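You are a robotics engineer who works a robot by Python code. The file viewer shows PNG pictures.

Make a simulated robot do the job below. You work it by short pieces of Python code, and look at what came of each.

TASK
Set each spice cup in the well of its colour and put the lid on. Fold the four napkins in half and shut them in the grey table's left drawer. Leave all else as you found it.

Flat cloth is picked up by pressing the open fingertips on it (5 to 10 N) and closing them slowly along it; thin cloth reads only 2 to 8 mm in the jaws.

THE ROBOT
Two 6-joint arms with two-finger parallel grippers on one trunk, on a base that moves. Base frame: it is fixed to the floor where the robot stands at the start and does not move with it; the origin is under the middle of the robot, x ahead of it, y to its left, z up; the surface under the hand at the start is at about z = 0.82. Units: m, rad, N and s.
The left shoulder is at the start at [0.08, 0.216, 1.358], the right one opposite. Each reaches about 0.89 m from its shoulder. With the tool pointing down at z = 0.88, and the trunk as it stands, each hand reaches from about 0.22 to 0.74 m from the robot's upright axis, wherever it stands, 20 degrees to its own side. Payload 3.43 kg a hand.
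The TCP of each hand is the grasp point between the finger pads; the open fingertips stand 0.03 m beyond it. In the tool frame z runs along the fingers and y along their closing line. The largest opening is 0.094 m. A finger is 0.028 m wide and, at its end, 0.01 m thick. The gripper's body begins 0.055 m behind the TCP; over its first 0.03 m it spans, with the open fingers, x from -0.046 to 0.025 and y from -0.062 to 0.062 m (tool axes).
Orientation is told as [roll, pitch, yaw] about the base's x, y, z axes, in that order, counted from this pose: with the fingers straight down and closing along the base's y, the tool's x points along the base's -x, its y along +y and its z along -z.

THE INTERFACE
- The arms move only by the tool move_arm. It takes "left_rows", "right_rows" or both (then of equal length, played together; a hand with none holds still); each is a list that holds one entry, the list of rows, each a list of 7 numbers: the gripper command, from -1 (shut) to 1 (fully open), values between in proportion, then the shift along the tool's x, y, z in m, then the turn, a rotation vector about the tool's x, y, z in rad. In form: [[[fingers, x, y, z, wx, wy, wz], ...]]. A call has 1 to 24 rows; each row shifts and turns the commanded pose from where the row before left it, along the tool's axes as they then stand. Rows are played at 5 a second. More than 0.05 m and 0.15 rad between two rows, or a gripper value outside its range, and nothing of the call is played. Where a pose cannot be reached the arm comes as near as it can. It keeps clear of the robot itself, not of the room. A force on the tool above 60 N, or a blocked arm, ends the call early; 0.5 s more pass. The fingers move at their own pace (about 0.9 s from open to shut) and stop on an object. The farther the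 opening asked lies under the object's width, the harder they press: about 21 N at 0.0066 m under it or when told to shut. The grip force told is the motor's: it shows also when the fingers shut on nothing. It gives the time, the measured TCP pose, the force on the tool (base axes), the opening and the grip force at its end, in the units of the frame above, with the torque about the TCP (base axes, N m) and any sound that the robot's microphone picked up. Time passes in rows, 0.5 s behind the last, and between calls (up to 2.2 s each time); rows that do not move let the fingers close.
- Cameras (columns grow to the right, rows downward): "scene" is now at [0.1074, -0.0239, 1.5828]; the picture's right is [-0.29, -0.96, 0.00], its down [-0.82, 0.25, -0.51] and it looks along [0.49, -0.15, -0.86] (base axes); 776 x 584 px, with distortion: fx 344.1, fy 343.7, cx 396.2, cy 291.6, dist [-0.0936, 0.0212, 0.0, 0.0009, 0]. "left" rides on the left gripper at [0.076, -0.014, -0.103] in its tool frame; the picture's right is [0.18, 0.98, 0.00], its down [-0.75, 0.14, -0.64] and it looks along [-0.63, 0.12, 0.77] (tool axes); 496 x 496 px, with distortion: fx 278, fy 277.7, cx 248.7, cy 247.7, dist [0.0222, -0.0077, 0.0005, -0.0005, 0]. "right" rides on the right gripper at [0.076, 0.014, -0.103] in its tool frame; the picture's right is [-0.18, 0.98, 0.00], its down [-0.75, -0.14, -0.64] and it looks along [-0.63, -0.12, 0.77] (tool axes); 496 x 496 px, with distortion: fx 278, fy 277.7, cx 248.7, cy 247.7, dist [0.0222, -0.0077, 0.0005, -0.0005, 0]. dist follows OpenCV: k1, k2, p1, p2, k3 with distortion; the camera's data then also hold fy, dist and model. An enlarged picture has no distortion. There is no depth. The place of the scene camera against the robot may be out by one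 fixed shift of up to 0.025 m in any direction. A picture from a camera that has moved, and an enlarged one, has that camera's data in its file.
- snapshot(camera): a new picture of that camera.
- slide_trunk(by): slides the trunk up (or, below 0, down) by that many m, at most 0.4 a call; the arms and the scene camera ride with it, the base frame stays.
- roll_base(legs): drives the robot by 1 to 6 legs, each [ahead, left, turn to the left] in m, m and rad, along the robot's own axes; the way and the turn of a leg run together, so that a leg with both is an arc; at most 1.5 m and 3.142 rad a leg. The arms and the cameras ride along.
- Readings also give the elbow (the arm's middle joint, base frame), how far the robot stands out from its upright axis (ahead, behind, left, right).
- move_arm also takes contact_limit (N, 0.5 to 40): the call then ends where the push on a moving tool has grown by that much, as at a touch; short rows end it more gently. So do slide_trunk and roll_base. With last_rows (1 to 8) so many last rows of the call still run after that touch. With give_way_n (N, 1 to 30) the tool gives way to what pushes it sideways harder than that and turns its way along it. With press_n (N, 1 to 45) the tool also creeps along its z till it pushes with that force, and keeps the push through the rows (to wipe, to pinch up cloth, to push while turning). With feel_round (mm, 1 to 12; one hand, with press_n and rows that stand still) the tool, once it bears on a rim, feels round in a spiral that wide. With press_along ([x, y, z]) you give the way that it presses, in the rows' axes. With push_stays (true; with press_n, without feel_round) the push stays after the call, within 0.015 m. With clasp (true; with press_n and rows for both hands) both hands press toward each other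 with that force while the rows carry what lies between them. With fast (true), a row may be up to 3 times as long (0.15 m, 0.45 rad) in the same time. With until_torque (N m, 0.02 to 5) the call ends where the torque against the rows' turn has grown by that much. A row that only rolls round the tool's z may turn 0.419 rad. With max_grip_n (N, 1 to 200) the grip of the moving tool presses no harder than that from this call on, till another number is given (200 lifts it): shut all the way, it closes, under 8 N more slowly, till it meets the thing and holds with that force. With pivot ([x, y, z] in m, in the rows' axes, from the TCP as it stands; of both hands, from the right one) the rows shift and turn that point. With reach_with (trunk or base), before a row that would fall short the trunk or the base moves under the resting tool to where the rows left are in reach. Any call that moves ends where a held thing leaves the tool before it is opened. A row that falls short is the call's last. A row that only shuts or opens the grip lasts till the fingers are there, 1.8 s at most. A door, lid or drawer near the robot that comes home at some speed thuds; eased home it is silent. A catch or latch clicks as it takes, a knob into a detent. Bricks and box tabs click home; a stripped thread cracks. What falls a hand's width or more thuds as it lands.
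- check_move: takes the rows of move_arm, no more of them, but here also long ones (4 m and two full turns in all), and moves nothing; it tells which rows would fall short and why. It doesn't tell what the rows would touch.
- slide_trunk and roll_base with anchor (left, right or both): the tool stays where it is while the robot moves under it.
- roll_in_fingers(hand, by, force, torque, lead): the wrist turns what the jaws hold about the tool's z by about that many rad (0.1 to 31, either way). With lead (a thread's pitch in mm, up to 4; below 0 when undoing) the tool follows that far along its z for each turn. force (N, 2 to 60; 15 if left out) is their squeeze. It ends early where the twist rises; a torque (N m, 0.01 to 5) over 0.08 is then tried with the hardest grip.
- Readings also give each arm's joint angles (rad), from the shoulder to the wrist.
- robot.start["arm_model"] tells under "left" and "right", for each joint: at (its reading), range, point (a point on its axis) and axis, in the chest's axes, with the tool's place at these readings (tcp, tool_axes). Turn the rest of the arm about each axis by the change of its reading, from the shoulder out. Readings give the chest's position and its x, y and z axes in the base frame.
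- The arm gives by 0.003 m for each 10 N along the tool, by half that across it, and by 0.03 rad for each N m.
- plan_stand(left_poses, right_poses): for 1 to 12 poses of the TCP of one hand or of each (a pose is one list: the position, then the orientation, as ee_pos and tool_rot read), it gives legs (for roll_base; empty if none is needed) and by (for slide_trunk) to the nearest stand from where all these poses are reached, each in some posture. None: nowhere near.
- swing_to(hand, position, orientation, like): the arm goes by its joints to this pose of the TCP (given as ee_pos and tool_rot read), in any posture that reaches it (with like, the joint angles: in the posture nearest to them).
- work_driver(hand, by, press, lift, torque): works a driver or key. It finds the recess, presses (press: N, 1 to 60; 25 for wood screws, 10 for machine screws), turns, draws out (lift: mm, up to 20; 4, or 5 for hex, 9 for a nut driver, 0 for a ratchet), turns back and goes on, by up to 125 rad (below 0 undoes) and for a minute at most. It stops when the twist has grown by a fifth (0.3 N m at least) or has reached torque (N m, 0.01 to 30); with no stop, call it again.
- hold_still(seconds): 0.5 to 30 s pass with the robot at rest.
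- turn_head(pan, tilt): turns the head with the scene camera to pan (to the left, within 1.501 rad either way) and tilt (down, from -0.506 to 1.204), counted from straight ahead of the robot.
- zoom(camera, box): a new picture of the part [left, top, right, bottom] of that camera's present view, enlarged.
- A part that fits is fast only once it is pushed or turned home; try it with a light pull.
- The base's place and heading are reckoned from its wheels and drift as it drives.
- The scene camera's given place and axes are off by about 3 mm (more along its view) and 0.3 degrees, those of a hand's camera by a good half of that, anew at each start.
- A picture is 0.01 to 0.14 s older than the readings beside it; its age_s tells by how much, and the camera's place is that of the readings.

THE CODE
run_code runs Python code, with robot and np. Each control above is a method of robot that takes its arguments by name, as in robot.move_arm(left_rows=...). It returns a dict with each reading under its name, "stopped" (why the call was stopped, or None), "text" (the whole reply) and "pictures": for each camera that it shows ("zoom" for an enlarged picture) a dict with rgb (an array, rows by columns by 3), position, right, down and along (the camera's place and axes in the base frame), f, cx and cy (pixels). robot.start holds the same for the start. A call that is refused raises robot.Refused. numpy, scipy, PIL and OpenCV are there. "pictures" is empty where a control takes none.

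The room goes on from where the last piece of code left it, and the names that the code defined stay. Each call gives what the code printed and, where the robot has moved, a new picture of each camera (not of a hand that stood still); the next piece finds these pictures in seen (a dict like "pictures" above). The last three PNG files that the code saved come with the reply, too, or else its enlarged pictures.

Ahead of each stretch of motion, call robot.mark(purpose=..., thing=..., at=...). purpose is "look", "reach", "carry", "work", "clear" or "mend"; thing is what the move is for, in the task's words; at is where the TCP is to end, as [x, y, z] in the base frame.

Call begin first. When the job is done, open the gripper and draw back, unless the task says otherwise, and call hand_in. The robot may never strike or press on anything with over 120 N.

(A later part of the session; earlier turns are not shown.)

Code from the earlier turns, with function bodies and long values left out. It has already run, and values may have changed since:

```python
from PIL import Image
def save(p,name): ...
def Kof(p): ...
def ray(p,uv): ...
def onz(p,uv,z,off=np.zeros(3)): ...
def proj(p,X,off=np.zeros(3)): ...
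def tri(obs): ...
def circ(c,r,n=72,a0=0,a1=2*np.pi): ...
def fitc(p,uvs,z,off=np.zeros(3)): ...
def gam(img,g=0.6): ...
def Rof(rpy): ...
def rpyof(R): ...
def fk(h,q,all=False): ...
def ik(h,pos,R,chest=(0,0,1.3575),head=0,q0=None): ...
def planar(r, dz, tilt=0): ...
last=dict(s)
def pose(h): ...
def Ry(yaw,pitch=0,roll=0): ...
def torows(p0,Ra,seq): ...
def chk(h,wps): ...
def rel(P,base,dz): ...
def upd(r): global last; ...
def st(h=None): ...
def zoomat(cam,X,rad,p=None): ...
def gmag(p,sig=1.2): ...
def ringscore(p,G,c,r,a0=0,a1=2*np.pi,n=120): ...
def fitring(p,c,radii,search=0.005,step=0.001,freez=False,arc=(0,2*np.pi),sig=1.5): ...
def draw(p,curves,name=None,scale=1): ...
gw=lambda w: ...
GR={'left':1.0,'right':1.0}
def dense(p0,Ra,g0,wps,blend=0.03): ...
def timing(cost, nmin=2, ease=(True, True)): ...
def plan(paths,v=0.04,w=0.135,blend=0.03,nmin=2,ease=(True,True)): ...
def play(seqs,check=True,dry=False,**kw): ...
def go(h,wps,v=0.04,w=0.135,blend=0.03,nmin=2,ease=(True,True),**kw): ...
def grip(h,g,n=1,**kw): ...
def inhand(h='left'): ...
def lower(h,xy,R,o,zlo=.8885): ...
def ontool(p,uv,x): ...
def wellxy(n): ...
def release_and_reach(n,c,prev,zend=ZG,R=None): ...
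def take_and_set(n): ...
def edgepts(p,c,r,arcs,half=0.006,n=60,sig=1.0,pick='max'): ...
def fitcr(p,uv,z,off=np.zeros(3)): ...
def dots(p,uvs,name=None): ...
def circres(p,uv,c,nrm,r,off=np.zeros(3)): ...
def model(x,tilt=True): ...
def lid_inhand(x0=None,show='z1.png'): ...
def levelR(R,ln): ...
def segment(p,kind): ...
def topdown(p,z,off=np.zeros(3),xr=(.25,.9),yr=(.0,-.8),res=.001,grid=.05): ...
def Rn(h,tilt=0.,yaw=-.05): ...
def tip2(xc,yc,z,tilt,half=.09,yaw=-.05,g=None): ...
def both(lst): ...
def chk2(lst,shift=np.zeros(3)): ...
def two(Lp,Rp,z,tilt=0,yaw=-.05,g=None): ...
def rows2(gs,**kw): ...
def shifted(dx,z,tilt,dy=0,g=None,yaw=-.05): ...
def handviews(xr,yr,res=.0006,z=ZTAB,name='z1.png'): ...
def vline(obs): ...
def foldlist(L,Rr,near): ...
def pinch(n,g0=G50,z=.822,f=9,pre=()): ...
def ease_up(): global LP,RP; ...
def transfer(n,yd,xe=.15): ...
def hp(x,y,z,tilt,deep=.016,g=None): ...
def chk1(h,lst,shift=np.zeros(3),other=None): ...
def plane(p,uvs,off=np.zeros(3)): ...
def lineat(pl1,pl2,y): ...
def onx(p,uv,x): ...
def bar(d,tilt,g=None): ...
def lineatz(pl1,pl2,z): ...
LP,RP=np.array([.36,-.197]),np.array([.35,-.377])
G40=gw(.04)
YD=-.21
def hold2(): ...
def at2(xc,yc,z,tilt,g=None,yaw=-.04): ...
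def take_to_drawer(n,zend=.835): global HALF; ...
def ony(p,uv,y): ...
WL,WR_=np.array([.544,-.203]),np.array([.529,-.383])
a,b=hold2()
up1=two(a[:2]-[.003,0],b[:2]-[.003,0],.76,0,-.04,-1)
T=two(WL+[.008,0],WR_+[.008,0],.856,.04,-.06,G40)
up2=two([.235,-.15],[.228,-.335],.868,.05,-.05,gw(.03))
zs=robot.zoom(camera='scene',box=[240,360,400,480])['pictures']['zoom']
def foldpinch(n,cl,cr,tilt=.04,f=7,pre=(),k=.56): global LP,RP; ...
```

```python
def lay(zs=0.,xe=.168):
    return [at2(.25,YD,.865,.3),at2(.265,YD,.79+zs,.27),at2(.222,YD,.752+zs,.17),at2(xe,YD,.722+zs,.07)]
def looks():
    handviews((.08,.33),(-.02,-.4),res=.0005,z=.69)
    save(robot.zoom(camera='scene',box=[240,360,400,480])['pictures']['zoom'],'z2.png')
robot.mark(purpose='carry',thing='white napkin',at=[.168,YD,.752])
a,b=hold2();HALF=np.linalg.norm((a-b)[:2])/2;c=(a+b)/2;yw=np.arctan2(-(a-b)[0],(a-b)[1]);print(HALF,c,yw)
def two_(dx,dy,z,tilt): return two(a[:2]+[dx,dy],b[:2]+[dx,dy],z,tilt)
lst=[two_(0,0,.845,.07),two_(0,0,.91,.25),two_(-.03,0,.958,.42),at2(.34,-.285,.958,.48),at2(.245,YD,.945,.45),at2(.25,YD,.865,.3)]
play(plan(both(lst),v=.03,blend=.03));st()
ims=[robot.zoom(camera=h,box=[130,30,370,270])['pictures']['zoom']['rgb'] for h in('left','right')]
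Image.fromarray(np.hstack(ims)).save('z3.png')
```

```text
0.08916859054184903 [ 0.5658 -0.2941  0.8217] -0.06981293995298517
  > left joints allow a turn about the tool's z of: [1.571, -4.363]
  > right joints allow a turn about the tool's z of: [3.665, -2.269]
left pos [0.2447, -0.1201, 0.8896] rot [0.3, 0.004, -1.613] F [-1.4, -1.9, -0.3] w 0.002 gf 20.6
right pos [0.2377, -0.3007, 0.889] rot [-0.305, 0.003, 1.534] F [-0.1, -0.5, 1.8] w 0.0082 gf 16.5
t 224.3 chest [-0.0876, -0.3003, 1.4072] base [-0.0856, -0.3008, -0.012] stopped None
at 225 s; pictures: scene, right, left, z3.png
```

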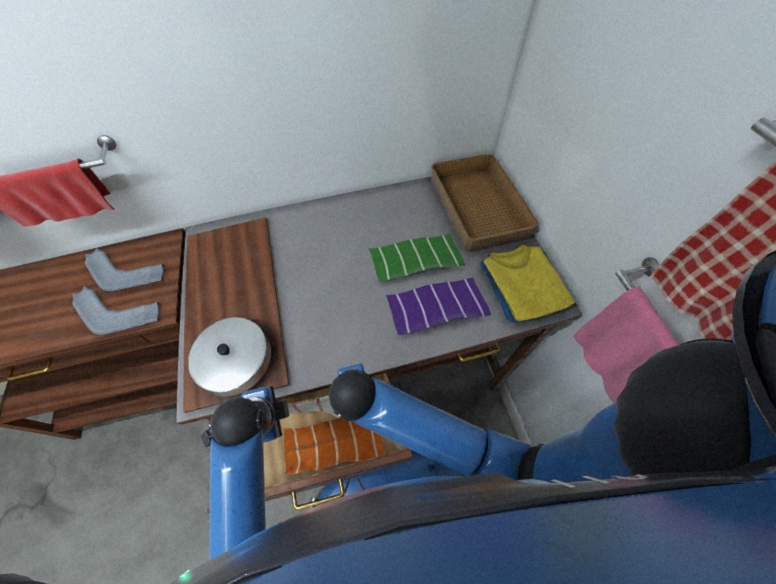

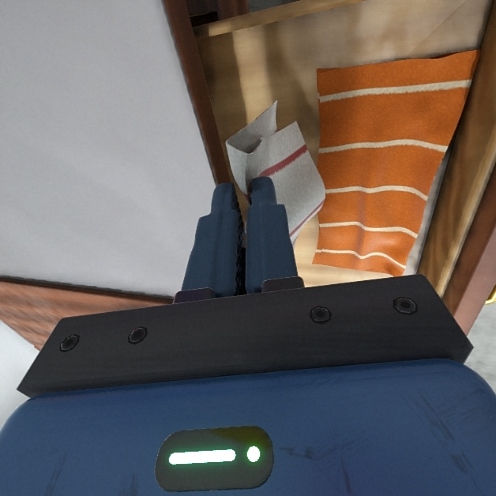

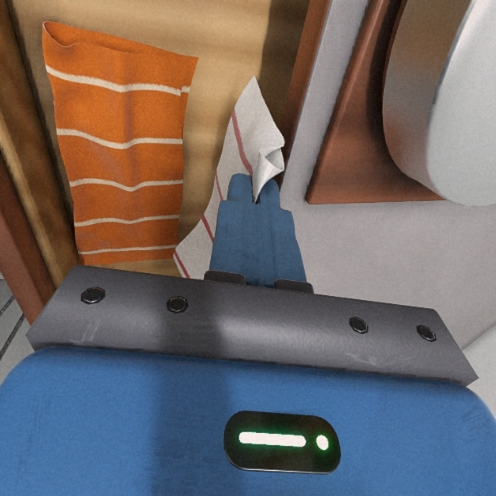

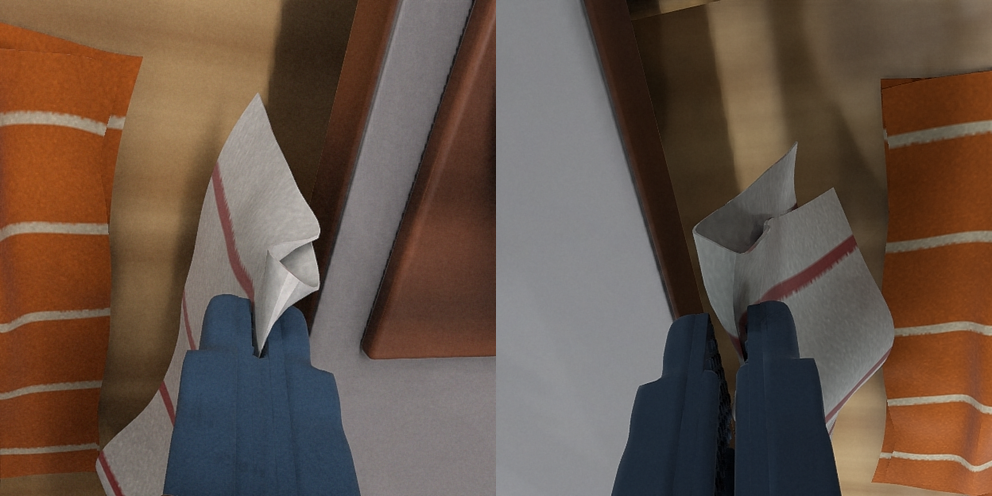

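```python
play(plan(both([at2(.268,YD,.80,.27),at2(.262,YD,.772,.25),at2(.21,YD,.752,.17),at2(.16,YD,.722,.07)]),v=.018,blend=.015));st()
looks()
```

```text
> left joints allow a turn about the tool's z of: [1.571, -4.363]
  > right joints allow a turn about the tool's z of: [3.491, -2.443]
left pos [0.1619, -0.1211, 0.7522] rot [0.07, 0.0, -1.604] F [-1.5, -1.2, -0.4] w 0.002 gf 21.1
right pos [0.1543, -0.2995, 0.7519] rot [-0.065, -0.005, 1.531] F [-1.7, 0.6, 0.5] w 0.0082 gf 16.2
t 227.8 chest [-0.0874, -0.3005, 1.4071] base [-0.0855, -0.3007, -0.012] stopped None
at 228 s; pictures: scene, right, left, z1.png, z2.png
```

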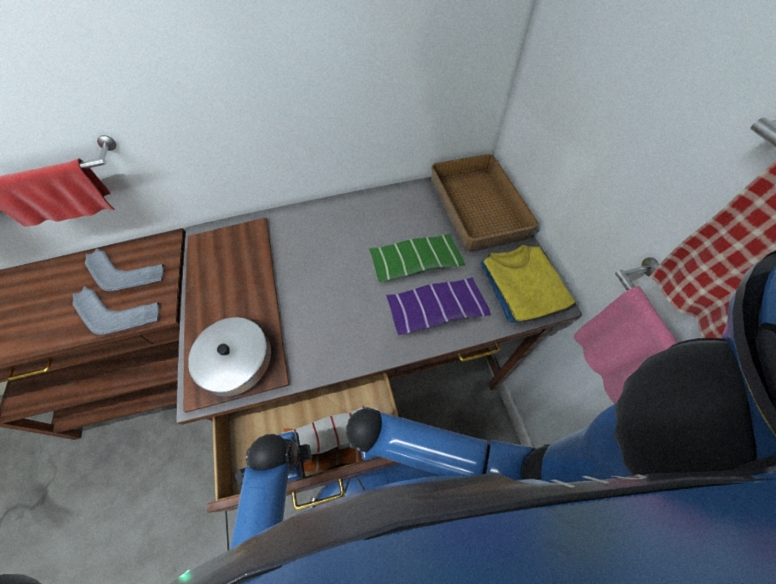

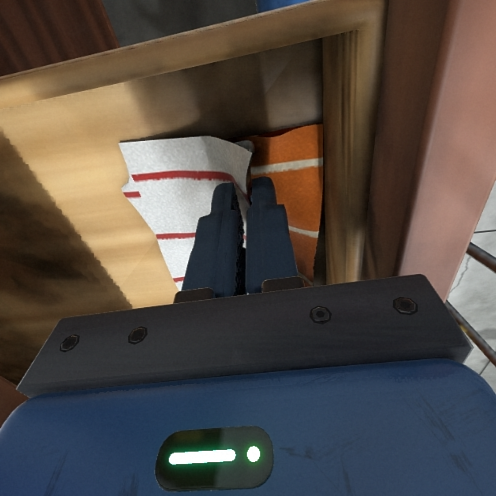

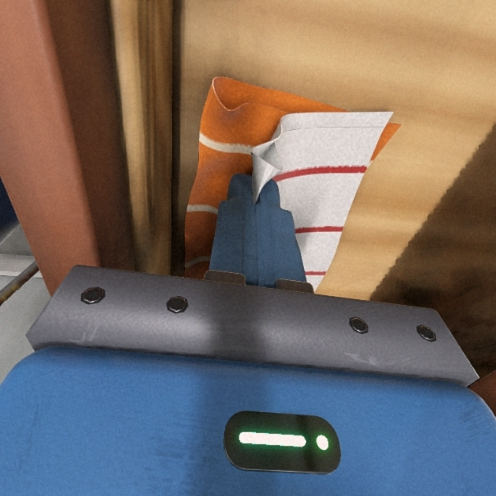

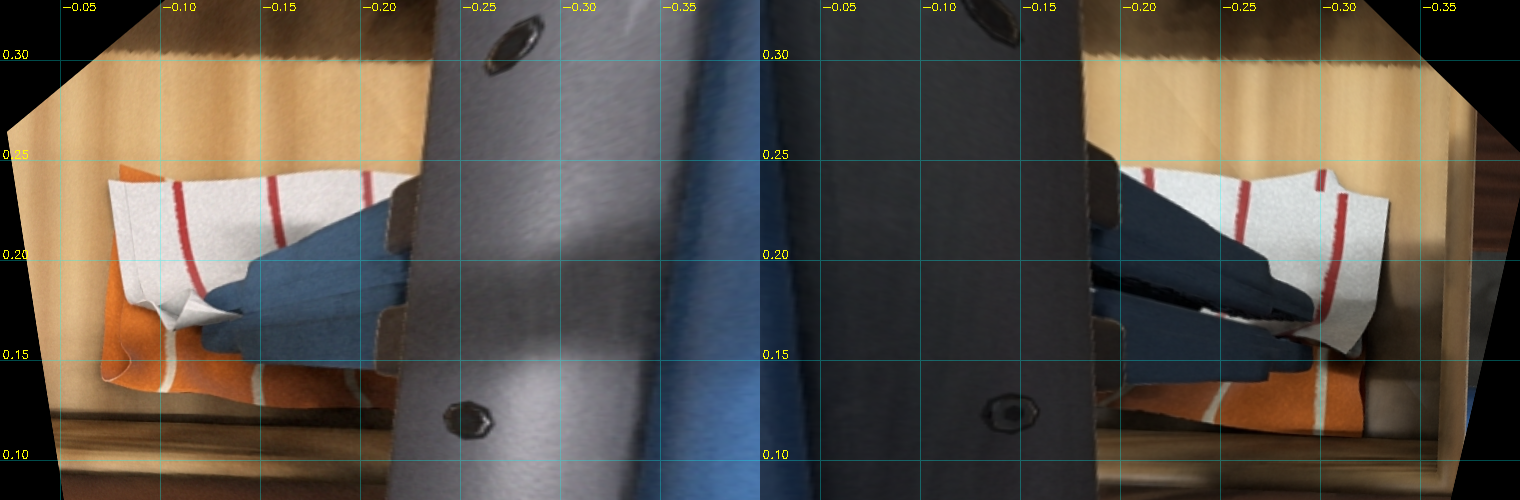

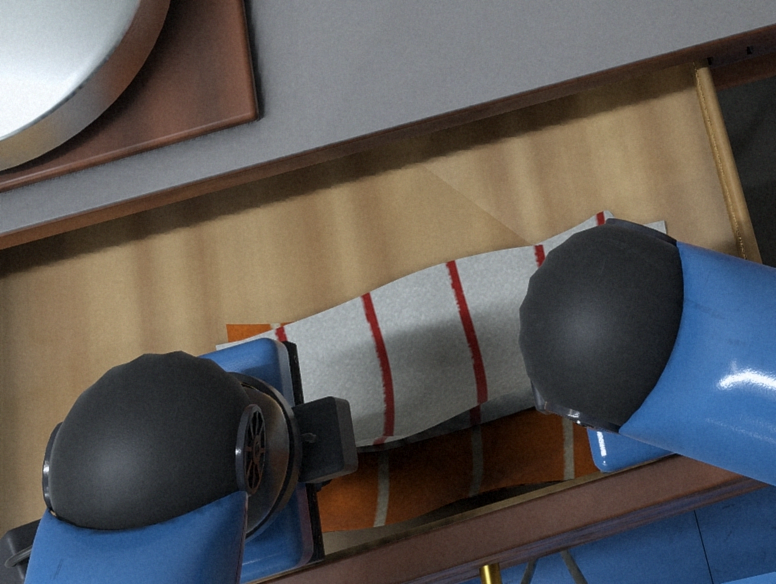

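```python
robot.mark(purpose='clear',thing='white napkin',at=[.16,YD,.80])
rows2([gw(.034)])
UL,UR=np.array([.357,-.468]),np.array([.343,-.648])
robot.mark(purpose='reach',thing='purple napkin',at=[.36,-.558,.852])
T=two(UL+[.008,0],UR+[.008,0],.856,.04,-.06,G40)
play(plan(both([at2(.16,YD,.775,.07,gw(.034)),at2(.215,-.28,.868,.07,gw(.036)),T]),v=.04,blend=.03));st()
handviews((.26,.52),(-.37,-.74),res=.0005)
save(robot.zoom(camera='scene',box=[240,360,400,480])['pictures']['zoom'],'z2.png')
```

```text
> left joints allow a turn about the tool's z of: [2.094, -3.84]
  > right joints allow a turn about the tool's z of: [4.712, -1.047]
left pos [0.363, -0.468, 0.8866] rot [0.038, -0.003, -1.635] F [-1.1, -0.8, -1.1] w 0.0401 gf 0.1
right pos [0.3498, -0.648, 0.8868] rot [-0.042, 0.0, 1.513] F [-1.4, 1.4, -2.0] w 0.0401 gf 0.0
t 232.2 chest [-0.0871, -0.3006, 1.4071] base [-0.0856, -0.3007, -0.012] stopped None
at 232 s; pictures: scene, right, left, z1.png, z2.png
```

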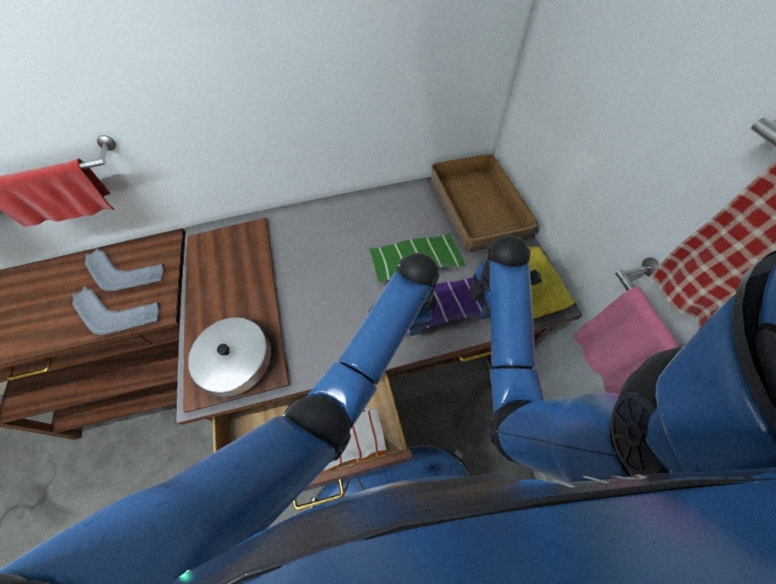

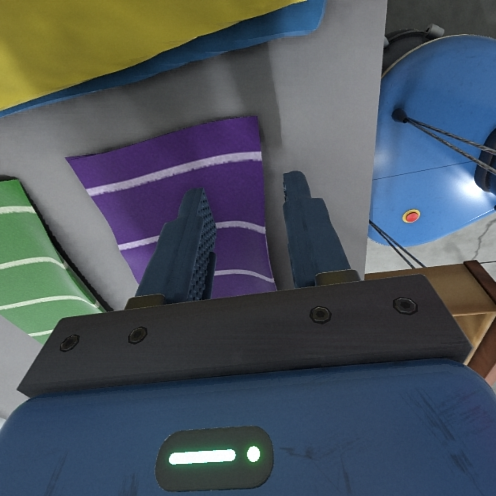

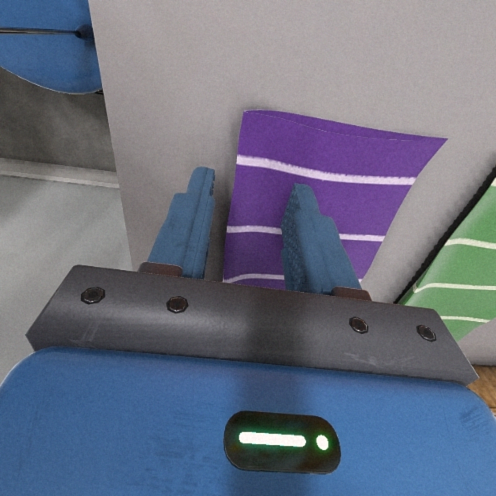

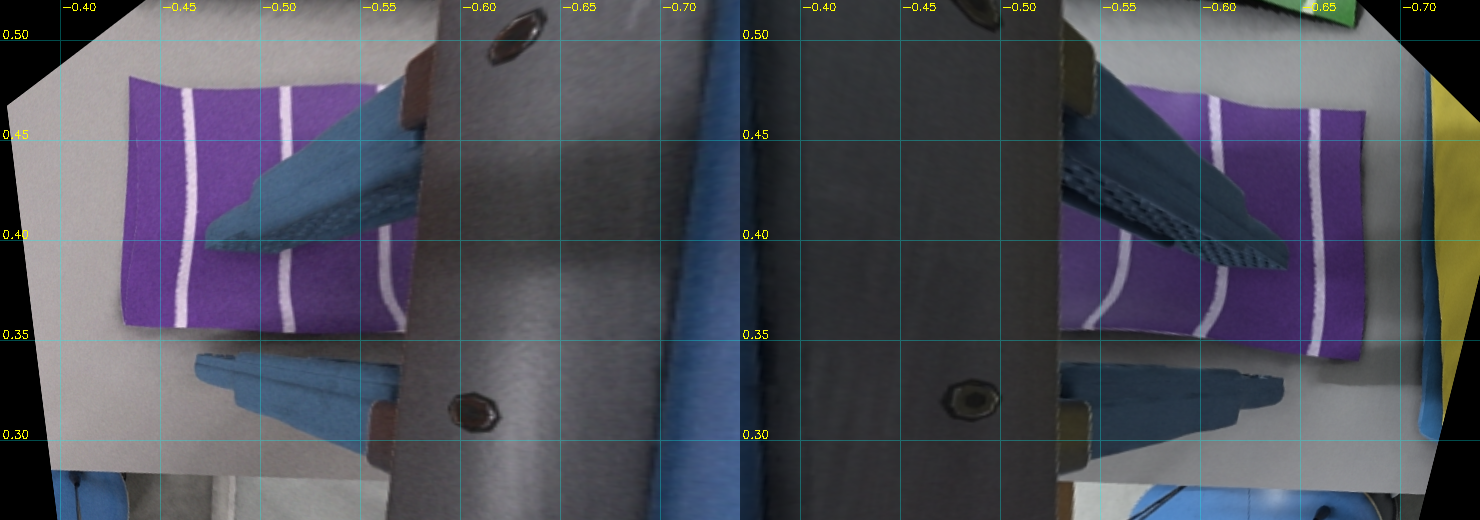

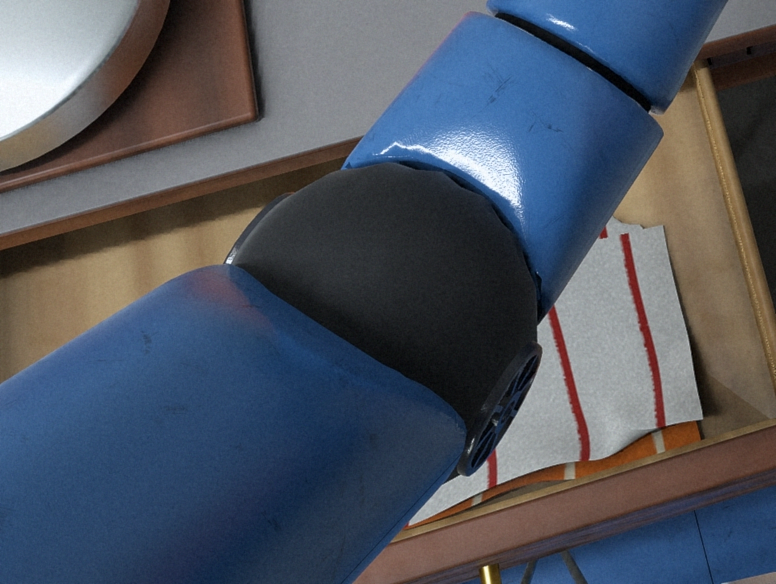

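```python
foldpinch('purple',(.356,-.468),(.3435,-.648))
save(robot.zoom(camera='scene',box=[385,260,505,350])['pictures']['zoom'],'z2.png')
```

```text
> left joints allow a turn about the tool's z of: [2.094, -3.665]
  > right joints allow a turn about the tool's z of: [4.887, -1.047]
left pos [0.3858, -0.4705, 0.852] rot [0.042, -0.002, -1.62] F [-6.6, -2.3, 7.2] w 0.0112 gf 21.4
right pos [0.3728, -0.6479, 0.8513] rot [-0.04, 0.0, 1.52] F [-6.8, 2.6, 6.1] w 0.0116 gf 18.4
t 236.0 chest [-0.0894, -0.3001, 1.4071] base [-0.0856, -0.3007, -0.012] stopped None
at 236 s; pictures: scene, right, left, z3.png, z2.png
```

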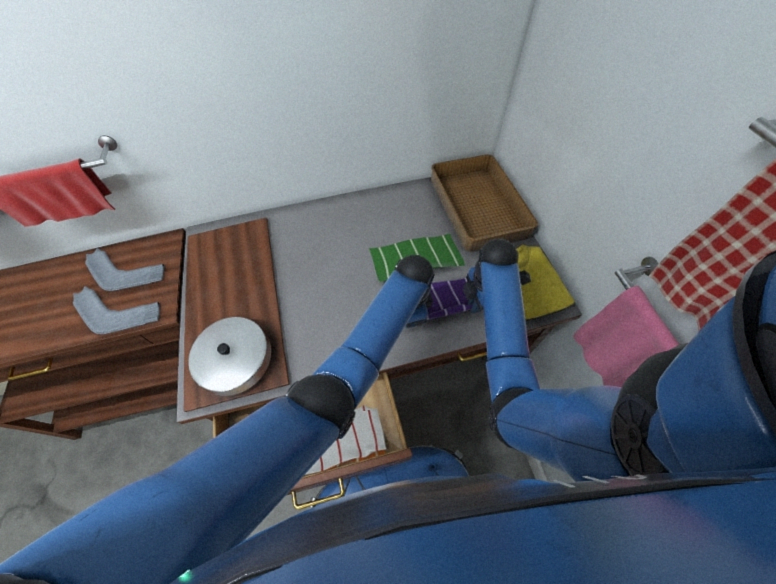

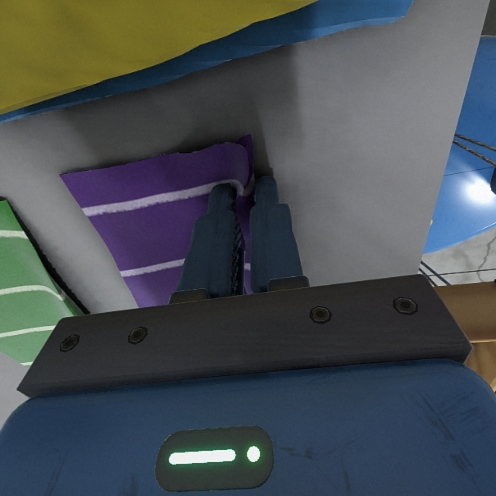

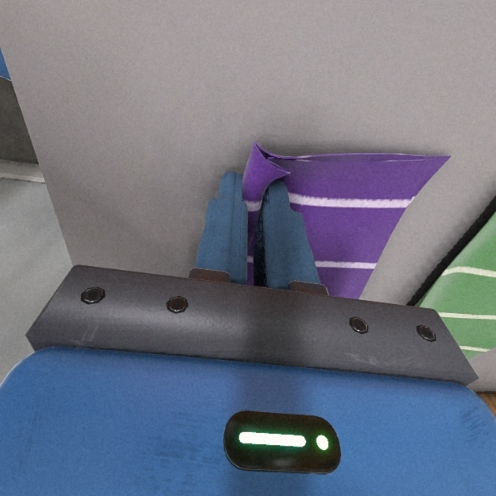

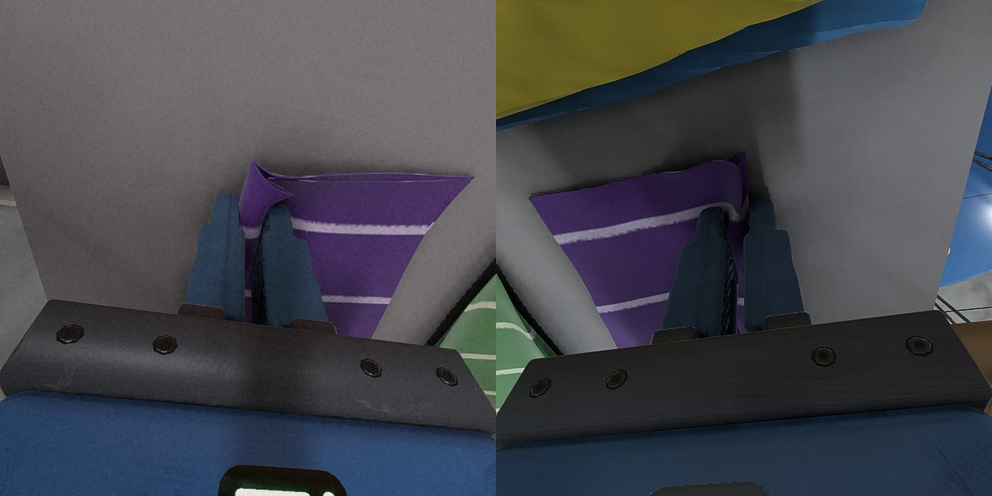

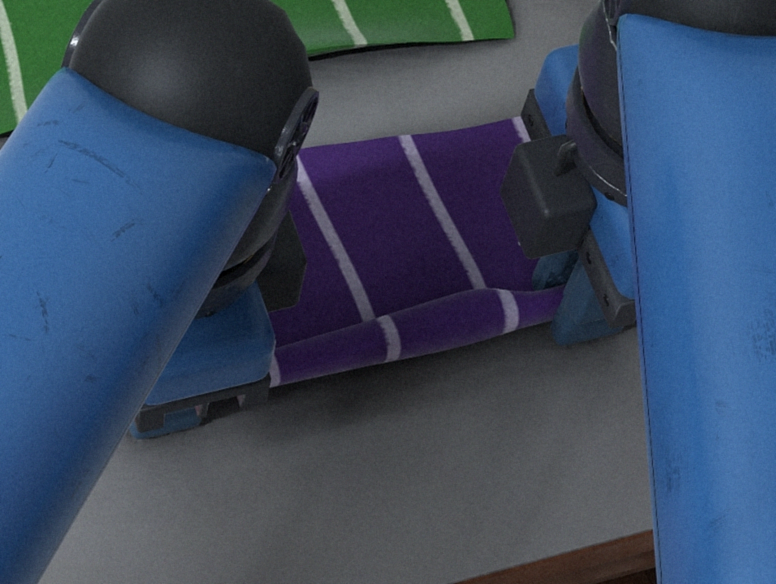

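```python
robot.mark(purpose='carry',thing='purple napkin',at=[.16,YD,.756])
a,b=hold2();HALF=np.linalg.norm((a-b)[:2])/2;c=(a+b)/2;print(HALF,c)
lst=[two_(0,0,.845,.07),two_(0,0,.91,.25),two_(-.02,.015,.955,.42),at2(.28,-.40,.955,.46),at2(.245,YD,.94,.43),at2(.25,YD,.865,.3)]
play(plan(both(lst),v=.03,blend=.035));st()
ims=[robot.zoom(camera=h,box=[0,0,496,300])['pictures']['zoom']['rgb'] for h in('left','right')]
Image.fromarray(np.hstack(ims)).save('z3.png')
save(robot.zoom(camera='scene',box=[240,360,400,480])['pictures']['zoom'],'z2.png')
```

```text
0.08890955661808282 [ 0.3805 -0.5593  0.8217]
  > left joints allow a turn about the tool's z of: [1.571, -4.363]
  > right joints allow a turn about the tool's z of: [3.665, -2.269]
left pos [0.2466, -0.1195, 0.8909] rot [0.3, 0.004, -1.607] F [-1.0, -1.5, -1.0] w 0.0109 gf 20.2
right pos [0.2398, -0.2986, 0.8899] rot [-0.304, 0.005, 1.531] F [0.1, -1.4, 2.5] w 0.0112 gf 19.2
t 240.6 chest [-0.0875, -0.3002, 1.4071] base [-0.0856, -0.3007, -0.012] stopped None
at 241 s; pictures: scene, right, left, z3.png, z2.png
```

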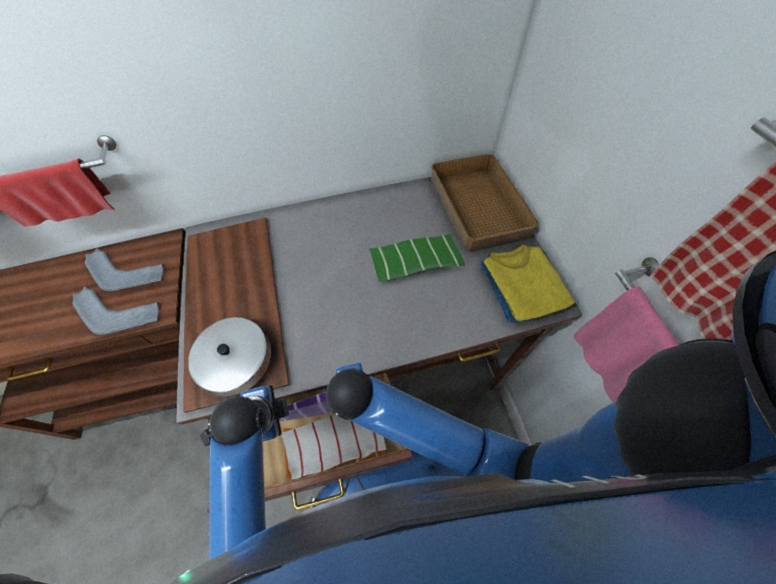

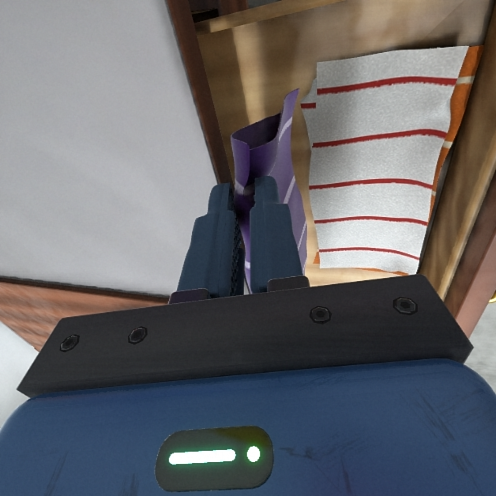

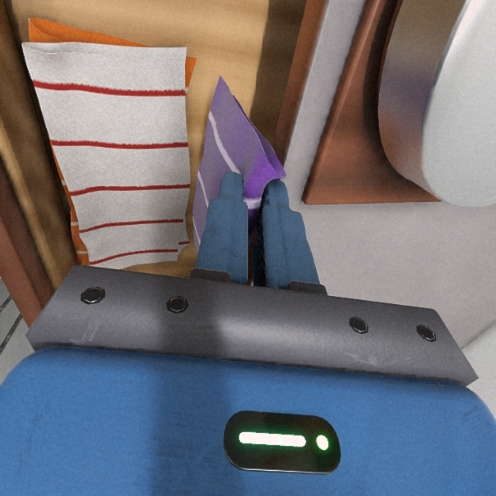

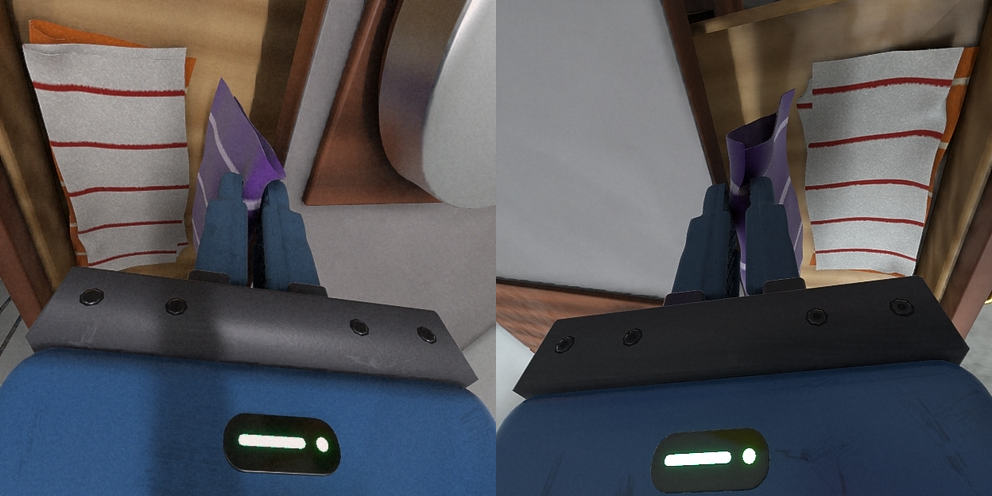

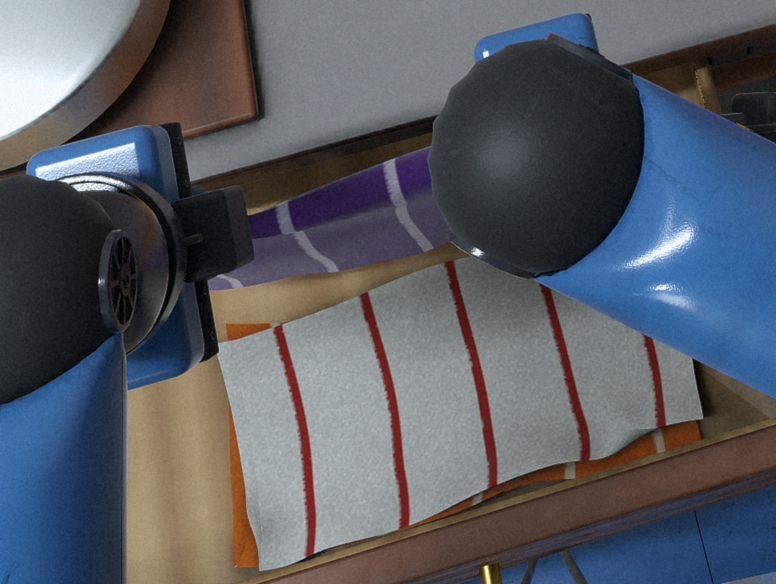

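```python
play(plan(both([at2(.268,YD,.805,.27),at2(.262,YD,.778,.25),at2(.21,YD,.756,.17),at2(.162,YD,.725,.07)]),v=.018,blend=.015));st()
looks()
ch=np.array(last['chest position'])
GLc,GRc=np.array([.525,-.467]),np.array([.512,-.647])
for dy in(-.13,-.15,-.17):
    print(dy,chk2([at2(.17,YD,.8,.07),at2(.22,-.28,.87,.07),two(GLc+[.01,-dy],GRc+[.01,-dy],.86,.04),two(GLc+[.033,-dy],GRc+[.033,-dy],.818,.04),two(GLc+[.03,-dy],GRc+[.03,-dy],.91,.25),two(GLc+[0,-dy],GRc+[0,-dy],.957,.42)])[:200])
```

```text
> left joints allow a turn about the tool's z of: [1.571, -4.363]
  > right joints allow a turn about the tool's z of: [3.491, -2.443]
left pos [0.163, -0.1209, 0.7554] rot [0.071, 0.002, -1.618] F [-1.3, -1.1, -0.8] w 0.0109 gf 20.4
right pos [0.1559, -0.2984, 0.7547] rot [-0.07, -0.005, 1.529] F [0.3, 1.2, 2.6] w 0.0112 gf 18.4
t 244.1 chest [-0.0874, -0.3004, 1.4071] base [-0.0855, -0.3007, -0.012] stopped None
-0.13 left hand would fall short: row 4 (row 4: the arm is stretched; short by 0.025 m and 0.0 rad; another posture of the arm reaches the last pose; with reach_with the robot looks for a place from which t
-0.15 left hand would fall short: row 4 (row 4: the arm is stretched; short by 0.017 m and 0.0 rad; another posture of the arm reaches the last pose; with reach_with the robot looks for a place from which t
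-0.17 left hand would fall short: row 4 (row 4: the arm is stretched; short by 0.009 m and 0.0 rad; another posture of the arm reaches the last pose; with reach_with the robot looks for a place from which t
at 244 s; pictures: scene, right, left, z1.png, z2.png
```

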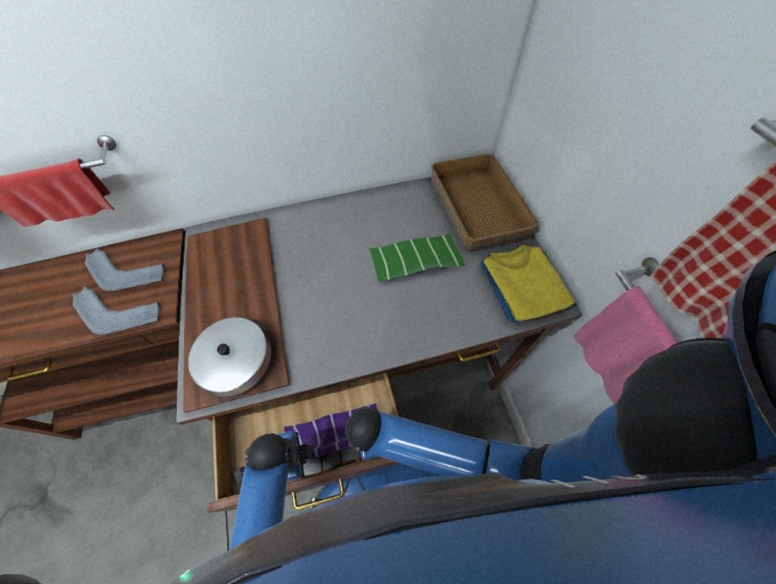

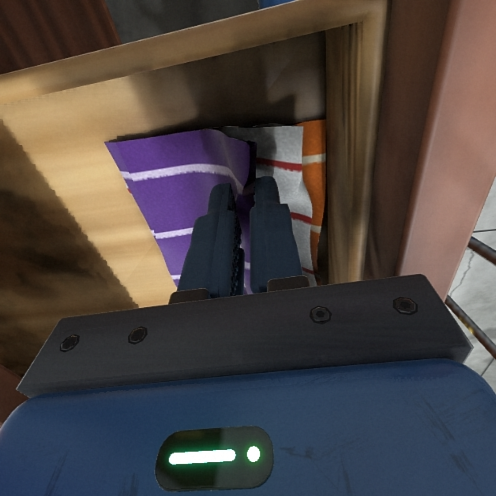

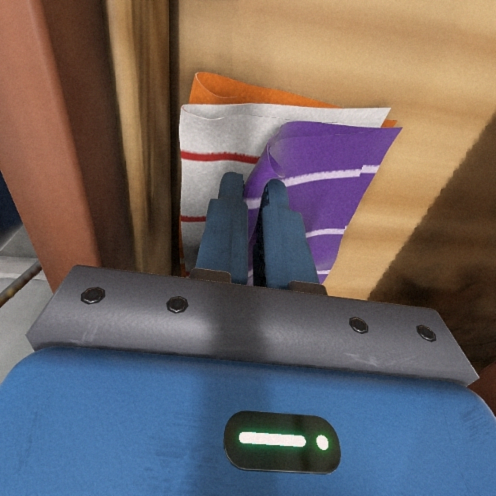

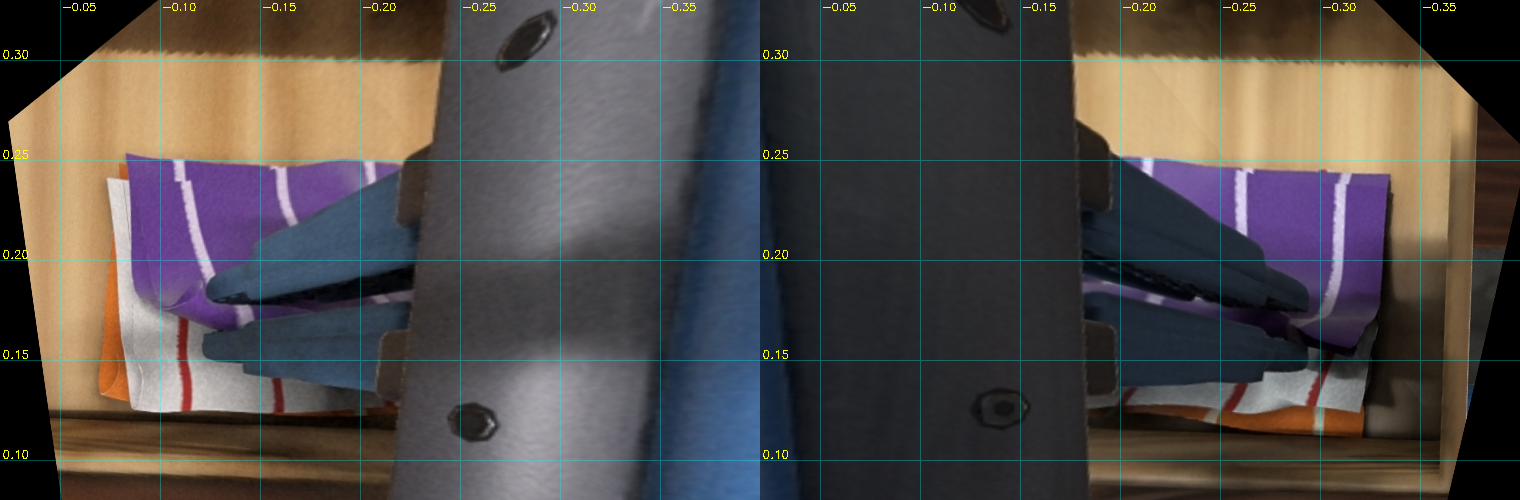

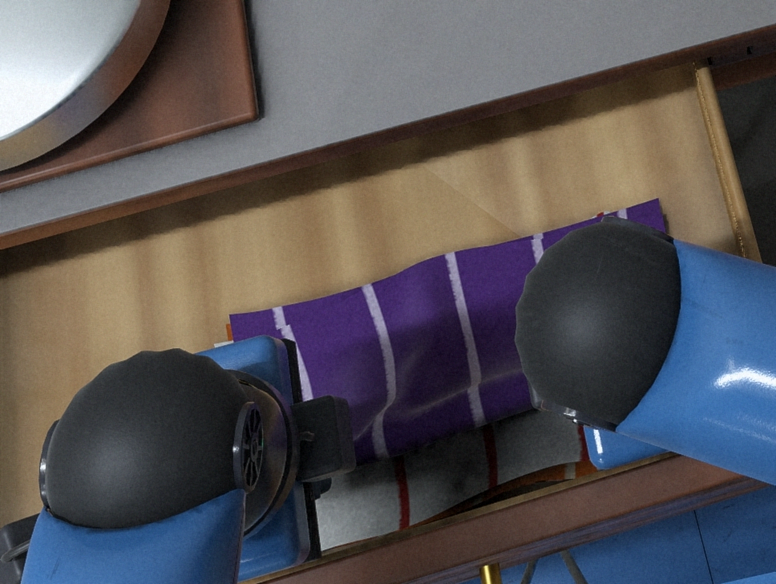

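```python
dy=-.17;Z=np.array([0,0,-.025])
print(chk2([at2(.17,YD,.8,.07),at2(.22,-.28,.87,.07),two(GLc+[.01,-dy],GRc+[.01,-dy],.86,.04),two(GLc+[.036,-dy],GRc+[.036,-dy],.818,.04),two(GLc+[.03,-dy],GRc+[.03,-dy],.91,.3),two(GLc+[0,-dy],GRc+[0,-dy],.955,.5),at2(.38,-.37,.955,.55),at2(.25,YD-.02,.935,.5),at2(.25,YD,.865,.3),at2(.268,YD,.805,.27),at2(.162,YD,.728,.07),at2(.17,YD,.8,.07),at2(.2,YD,.86,.1)],shift=Z)[:400])
```

```text
every row is in reach
at 244 s; pictures: scene
```

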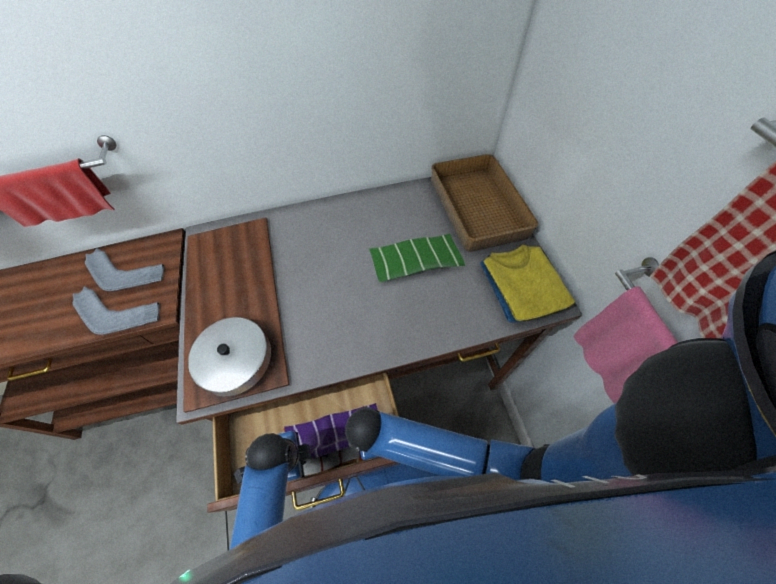

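```python
robot.mark(purpose='clear',thing='purple napkin',at=[.16,YD,.80])
rows2([gw(.036)])
robot.mark(purpose='reach',thing='green napkin',at=[.53,-.557,.852])
T=two(GLc+[.008,.172],GRc+[.008,.172],.882,.04,-.06,G40)
play(plan(both([at2(.163,YD,.778,.07,gw(.036)),at2(.22,-.25,.872,.07,gw(.036)),T]),v=.04,blend=.03))
zs=robot.zoom(camera='scene',box=[240,360,400,480])['pictures']['zoom'];save(zs,'z2.png')
upd(robot.roll_base(legs=[[0,-.175,0]]))
upd(robot.slide_trunk(by=-.025));st()
```

```text
> left joints allow a turn about the tool's z of: [1.745, -4.189]
  > right joints allow a turn about the tool's z of: [4.363, -1.571]
left pos [0.5321, -0.4672, 0.8872] rot [0.042, 0.0, -1.627] F [-2.4, -0.1, -0.1] w 0.0388 gf 0.0
right pos [0.5182, -0.6485, 0.887] rot [-0.04, 0.002, 1.513] F [-1.1, -0.8, 1.2] w 0.0391 gf 0.1
t 251.5 chest [-0.0885, -0.4739, 1.3824] base [-0.089, -0.4727, -0.009] stopped None
at 252 s; pictures: scene, right, left, z2.png
```

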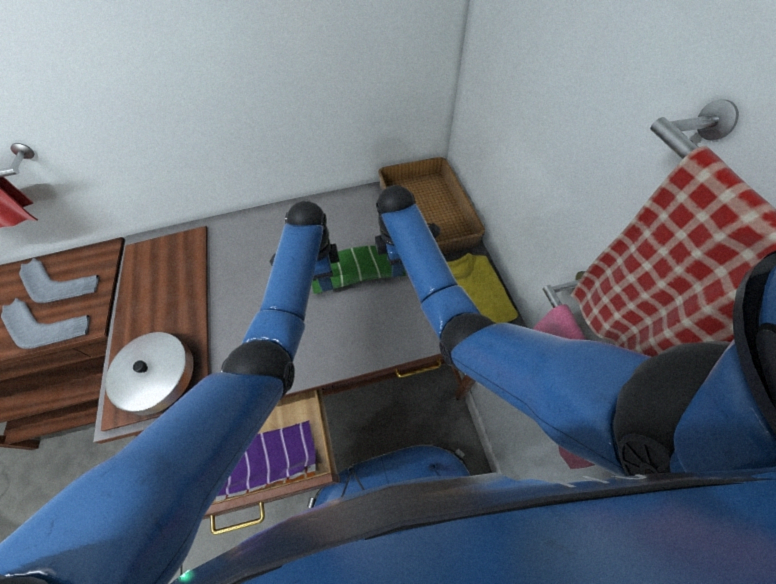

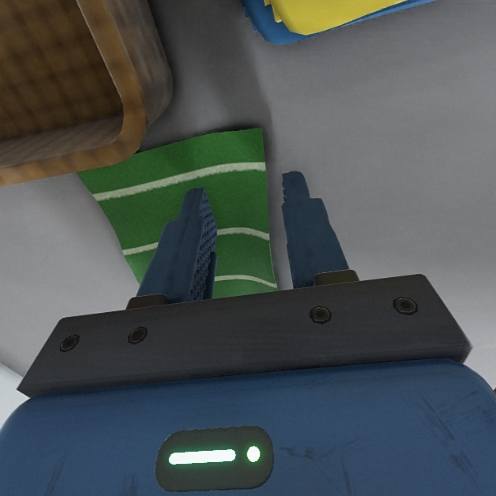

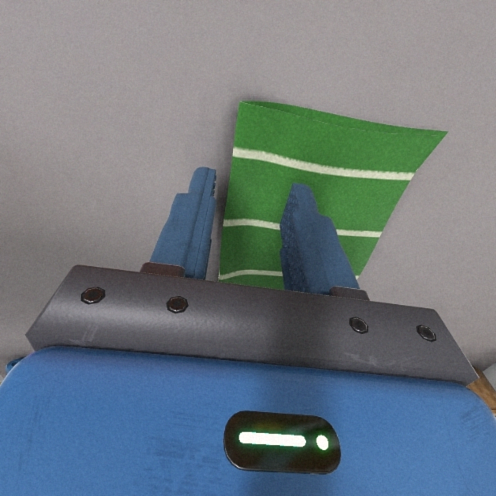

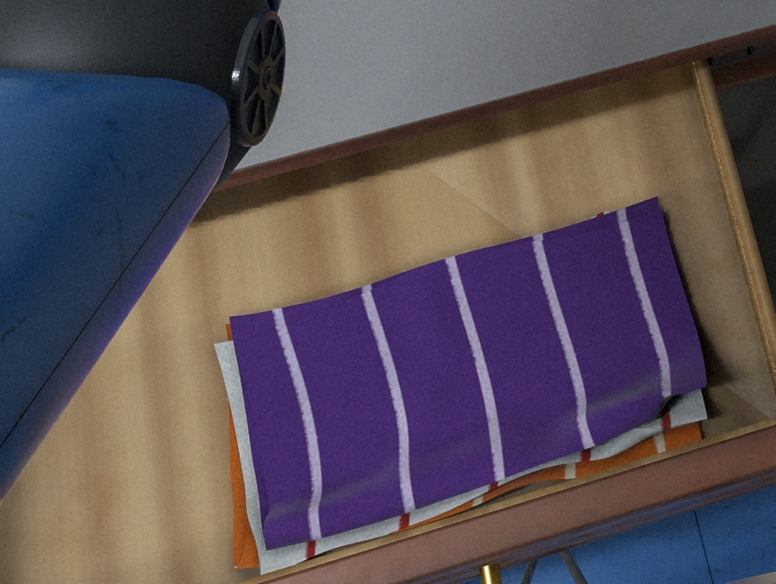

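```python
handviews((.43,.69),(-.37,-.74),res=.0005)
```

```text
at 252 s; pictures: z1.png
```

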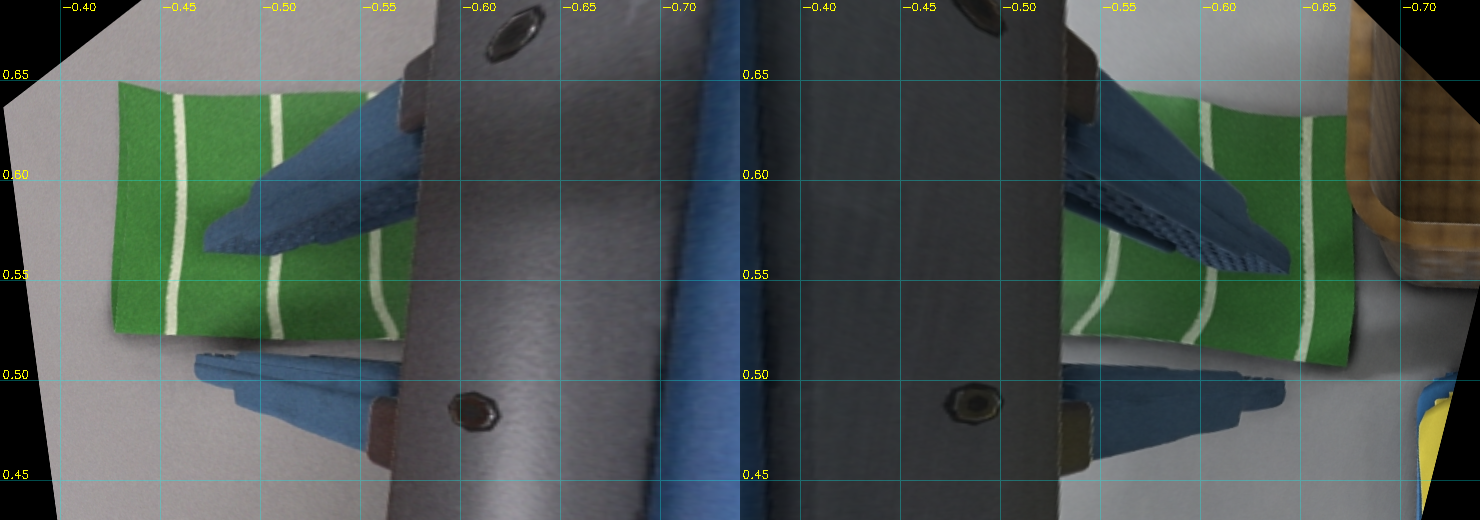

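```python
foldpinch('green',(.522,-.463),(.5105,-.643))
save(robot.zoom(camera='scene',box=[300,220,420,310])['pictures']['zoom'],'z2.png')
```

```text
> left joints allow a turn about the tool's z of: [1.745, -4.189]
  > right joints allow a turn about the tool's z of: [4.363, -1.571]
left pos [0.5538, -0.466, 0.8522] rot [0.042, -0.009, -1.623] F [-2.6, -6.0, 6.7] w 0.0024 gf 8.2
right pos [0.542, -0.6425, 0.8518] rot [-0.045, -0.002, 1.518] F [-0.1, 1.4, 7.3] w 0.002 gf 20.8
t 260.9 chest [-0.09, -0.474, 1.3824] base [-0.0891, -0.4726, -0.009] stopped None
at 261 s; pictures: scene, right, left, z3.png, z2.png
```

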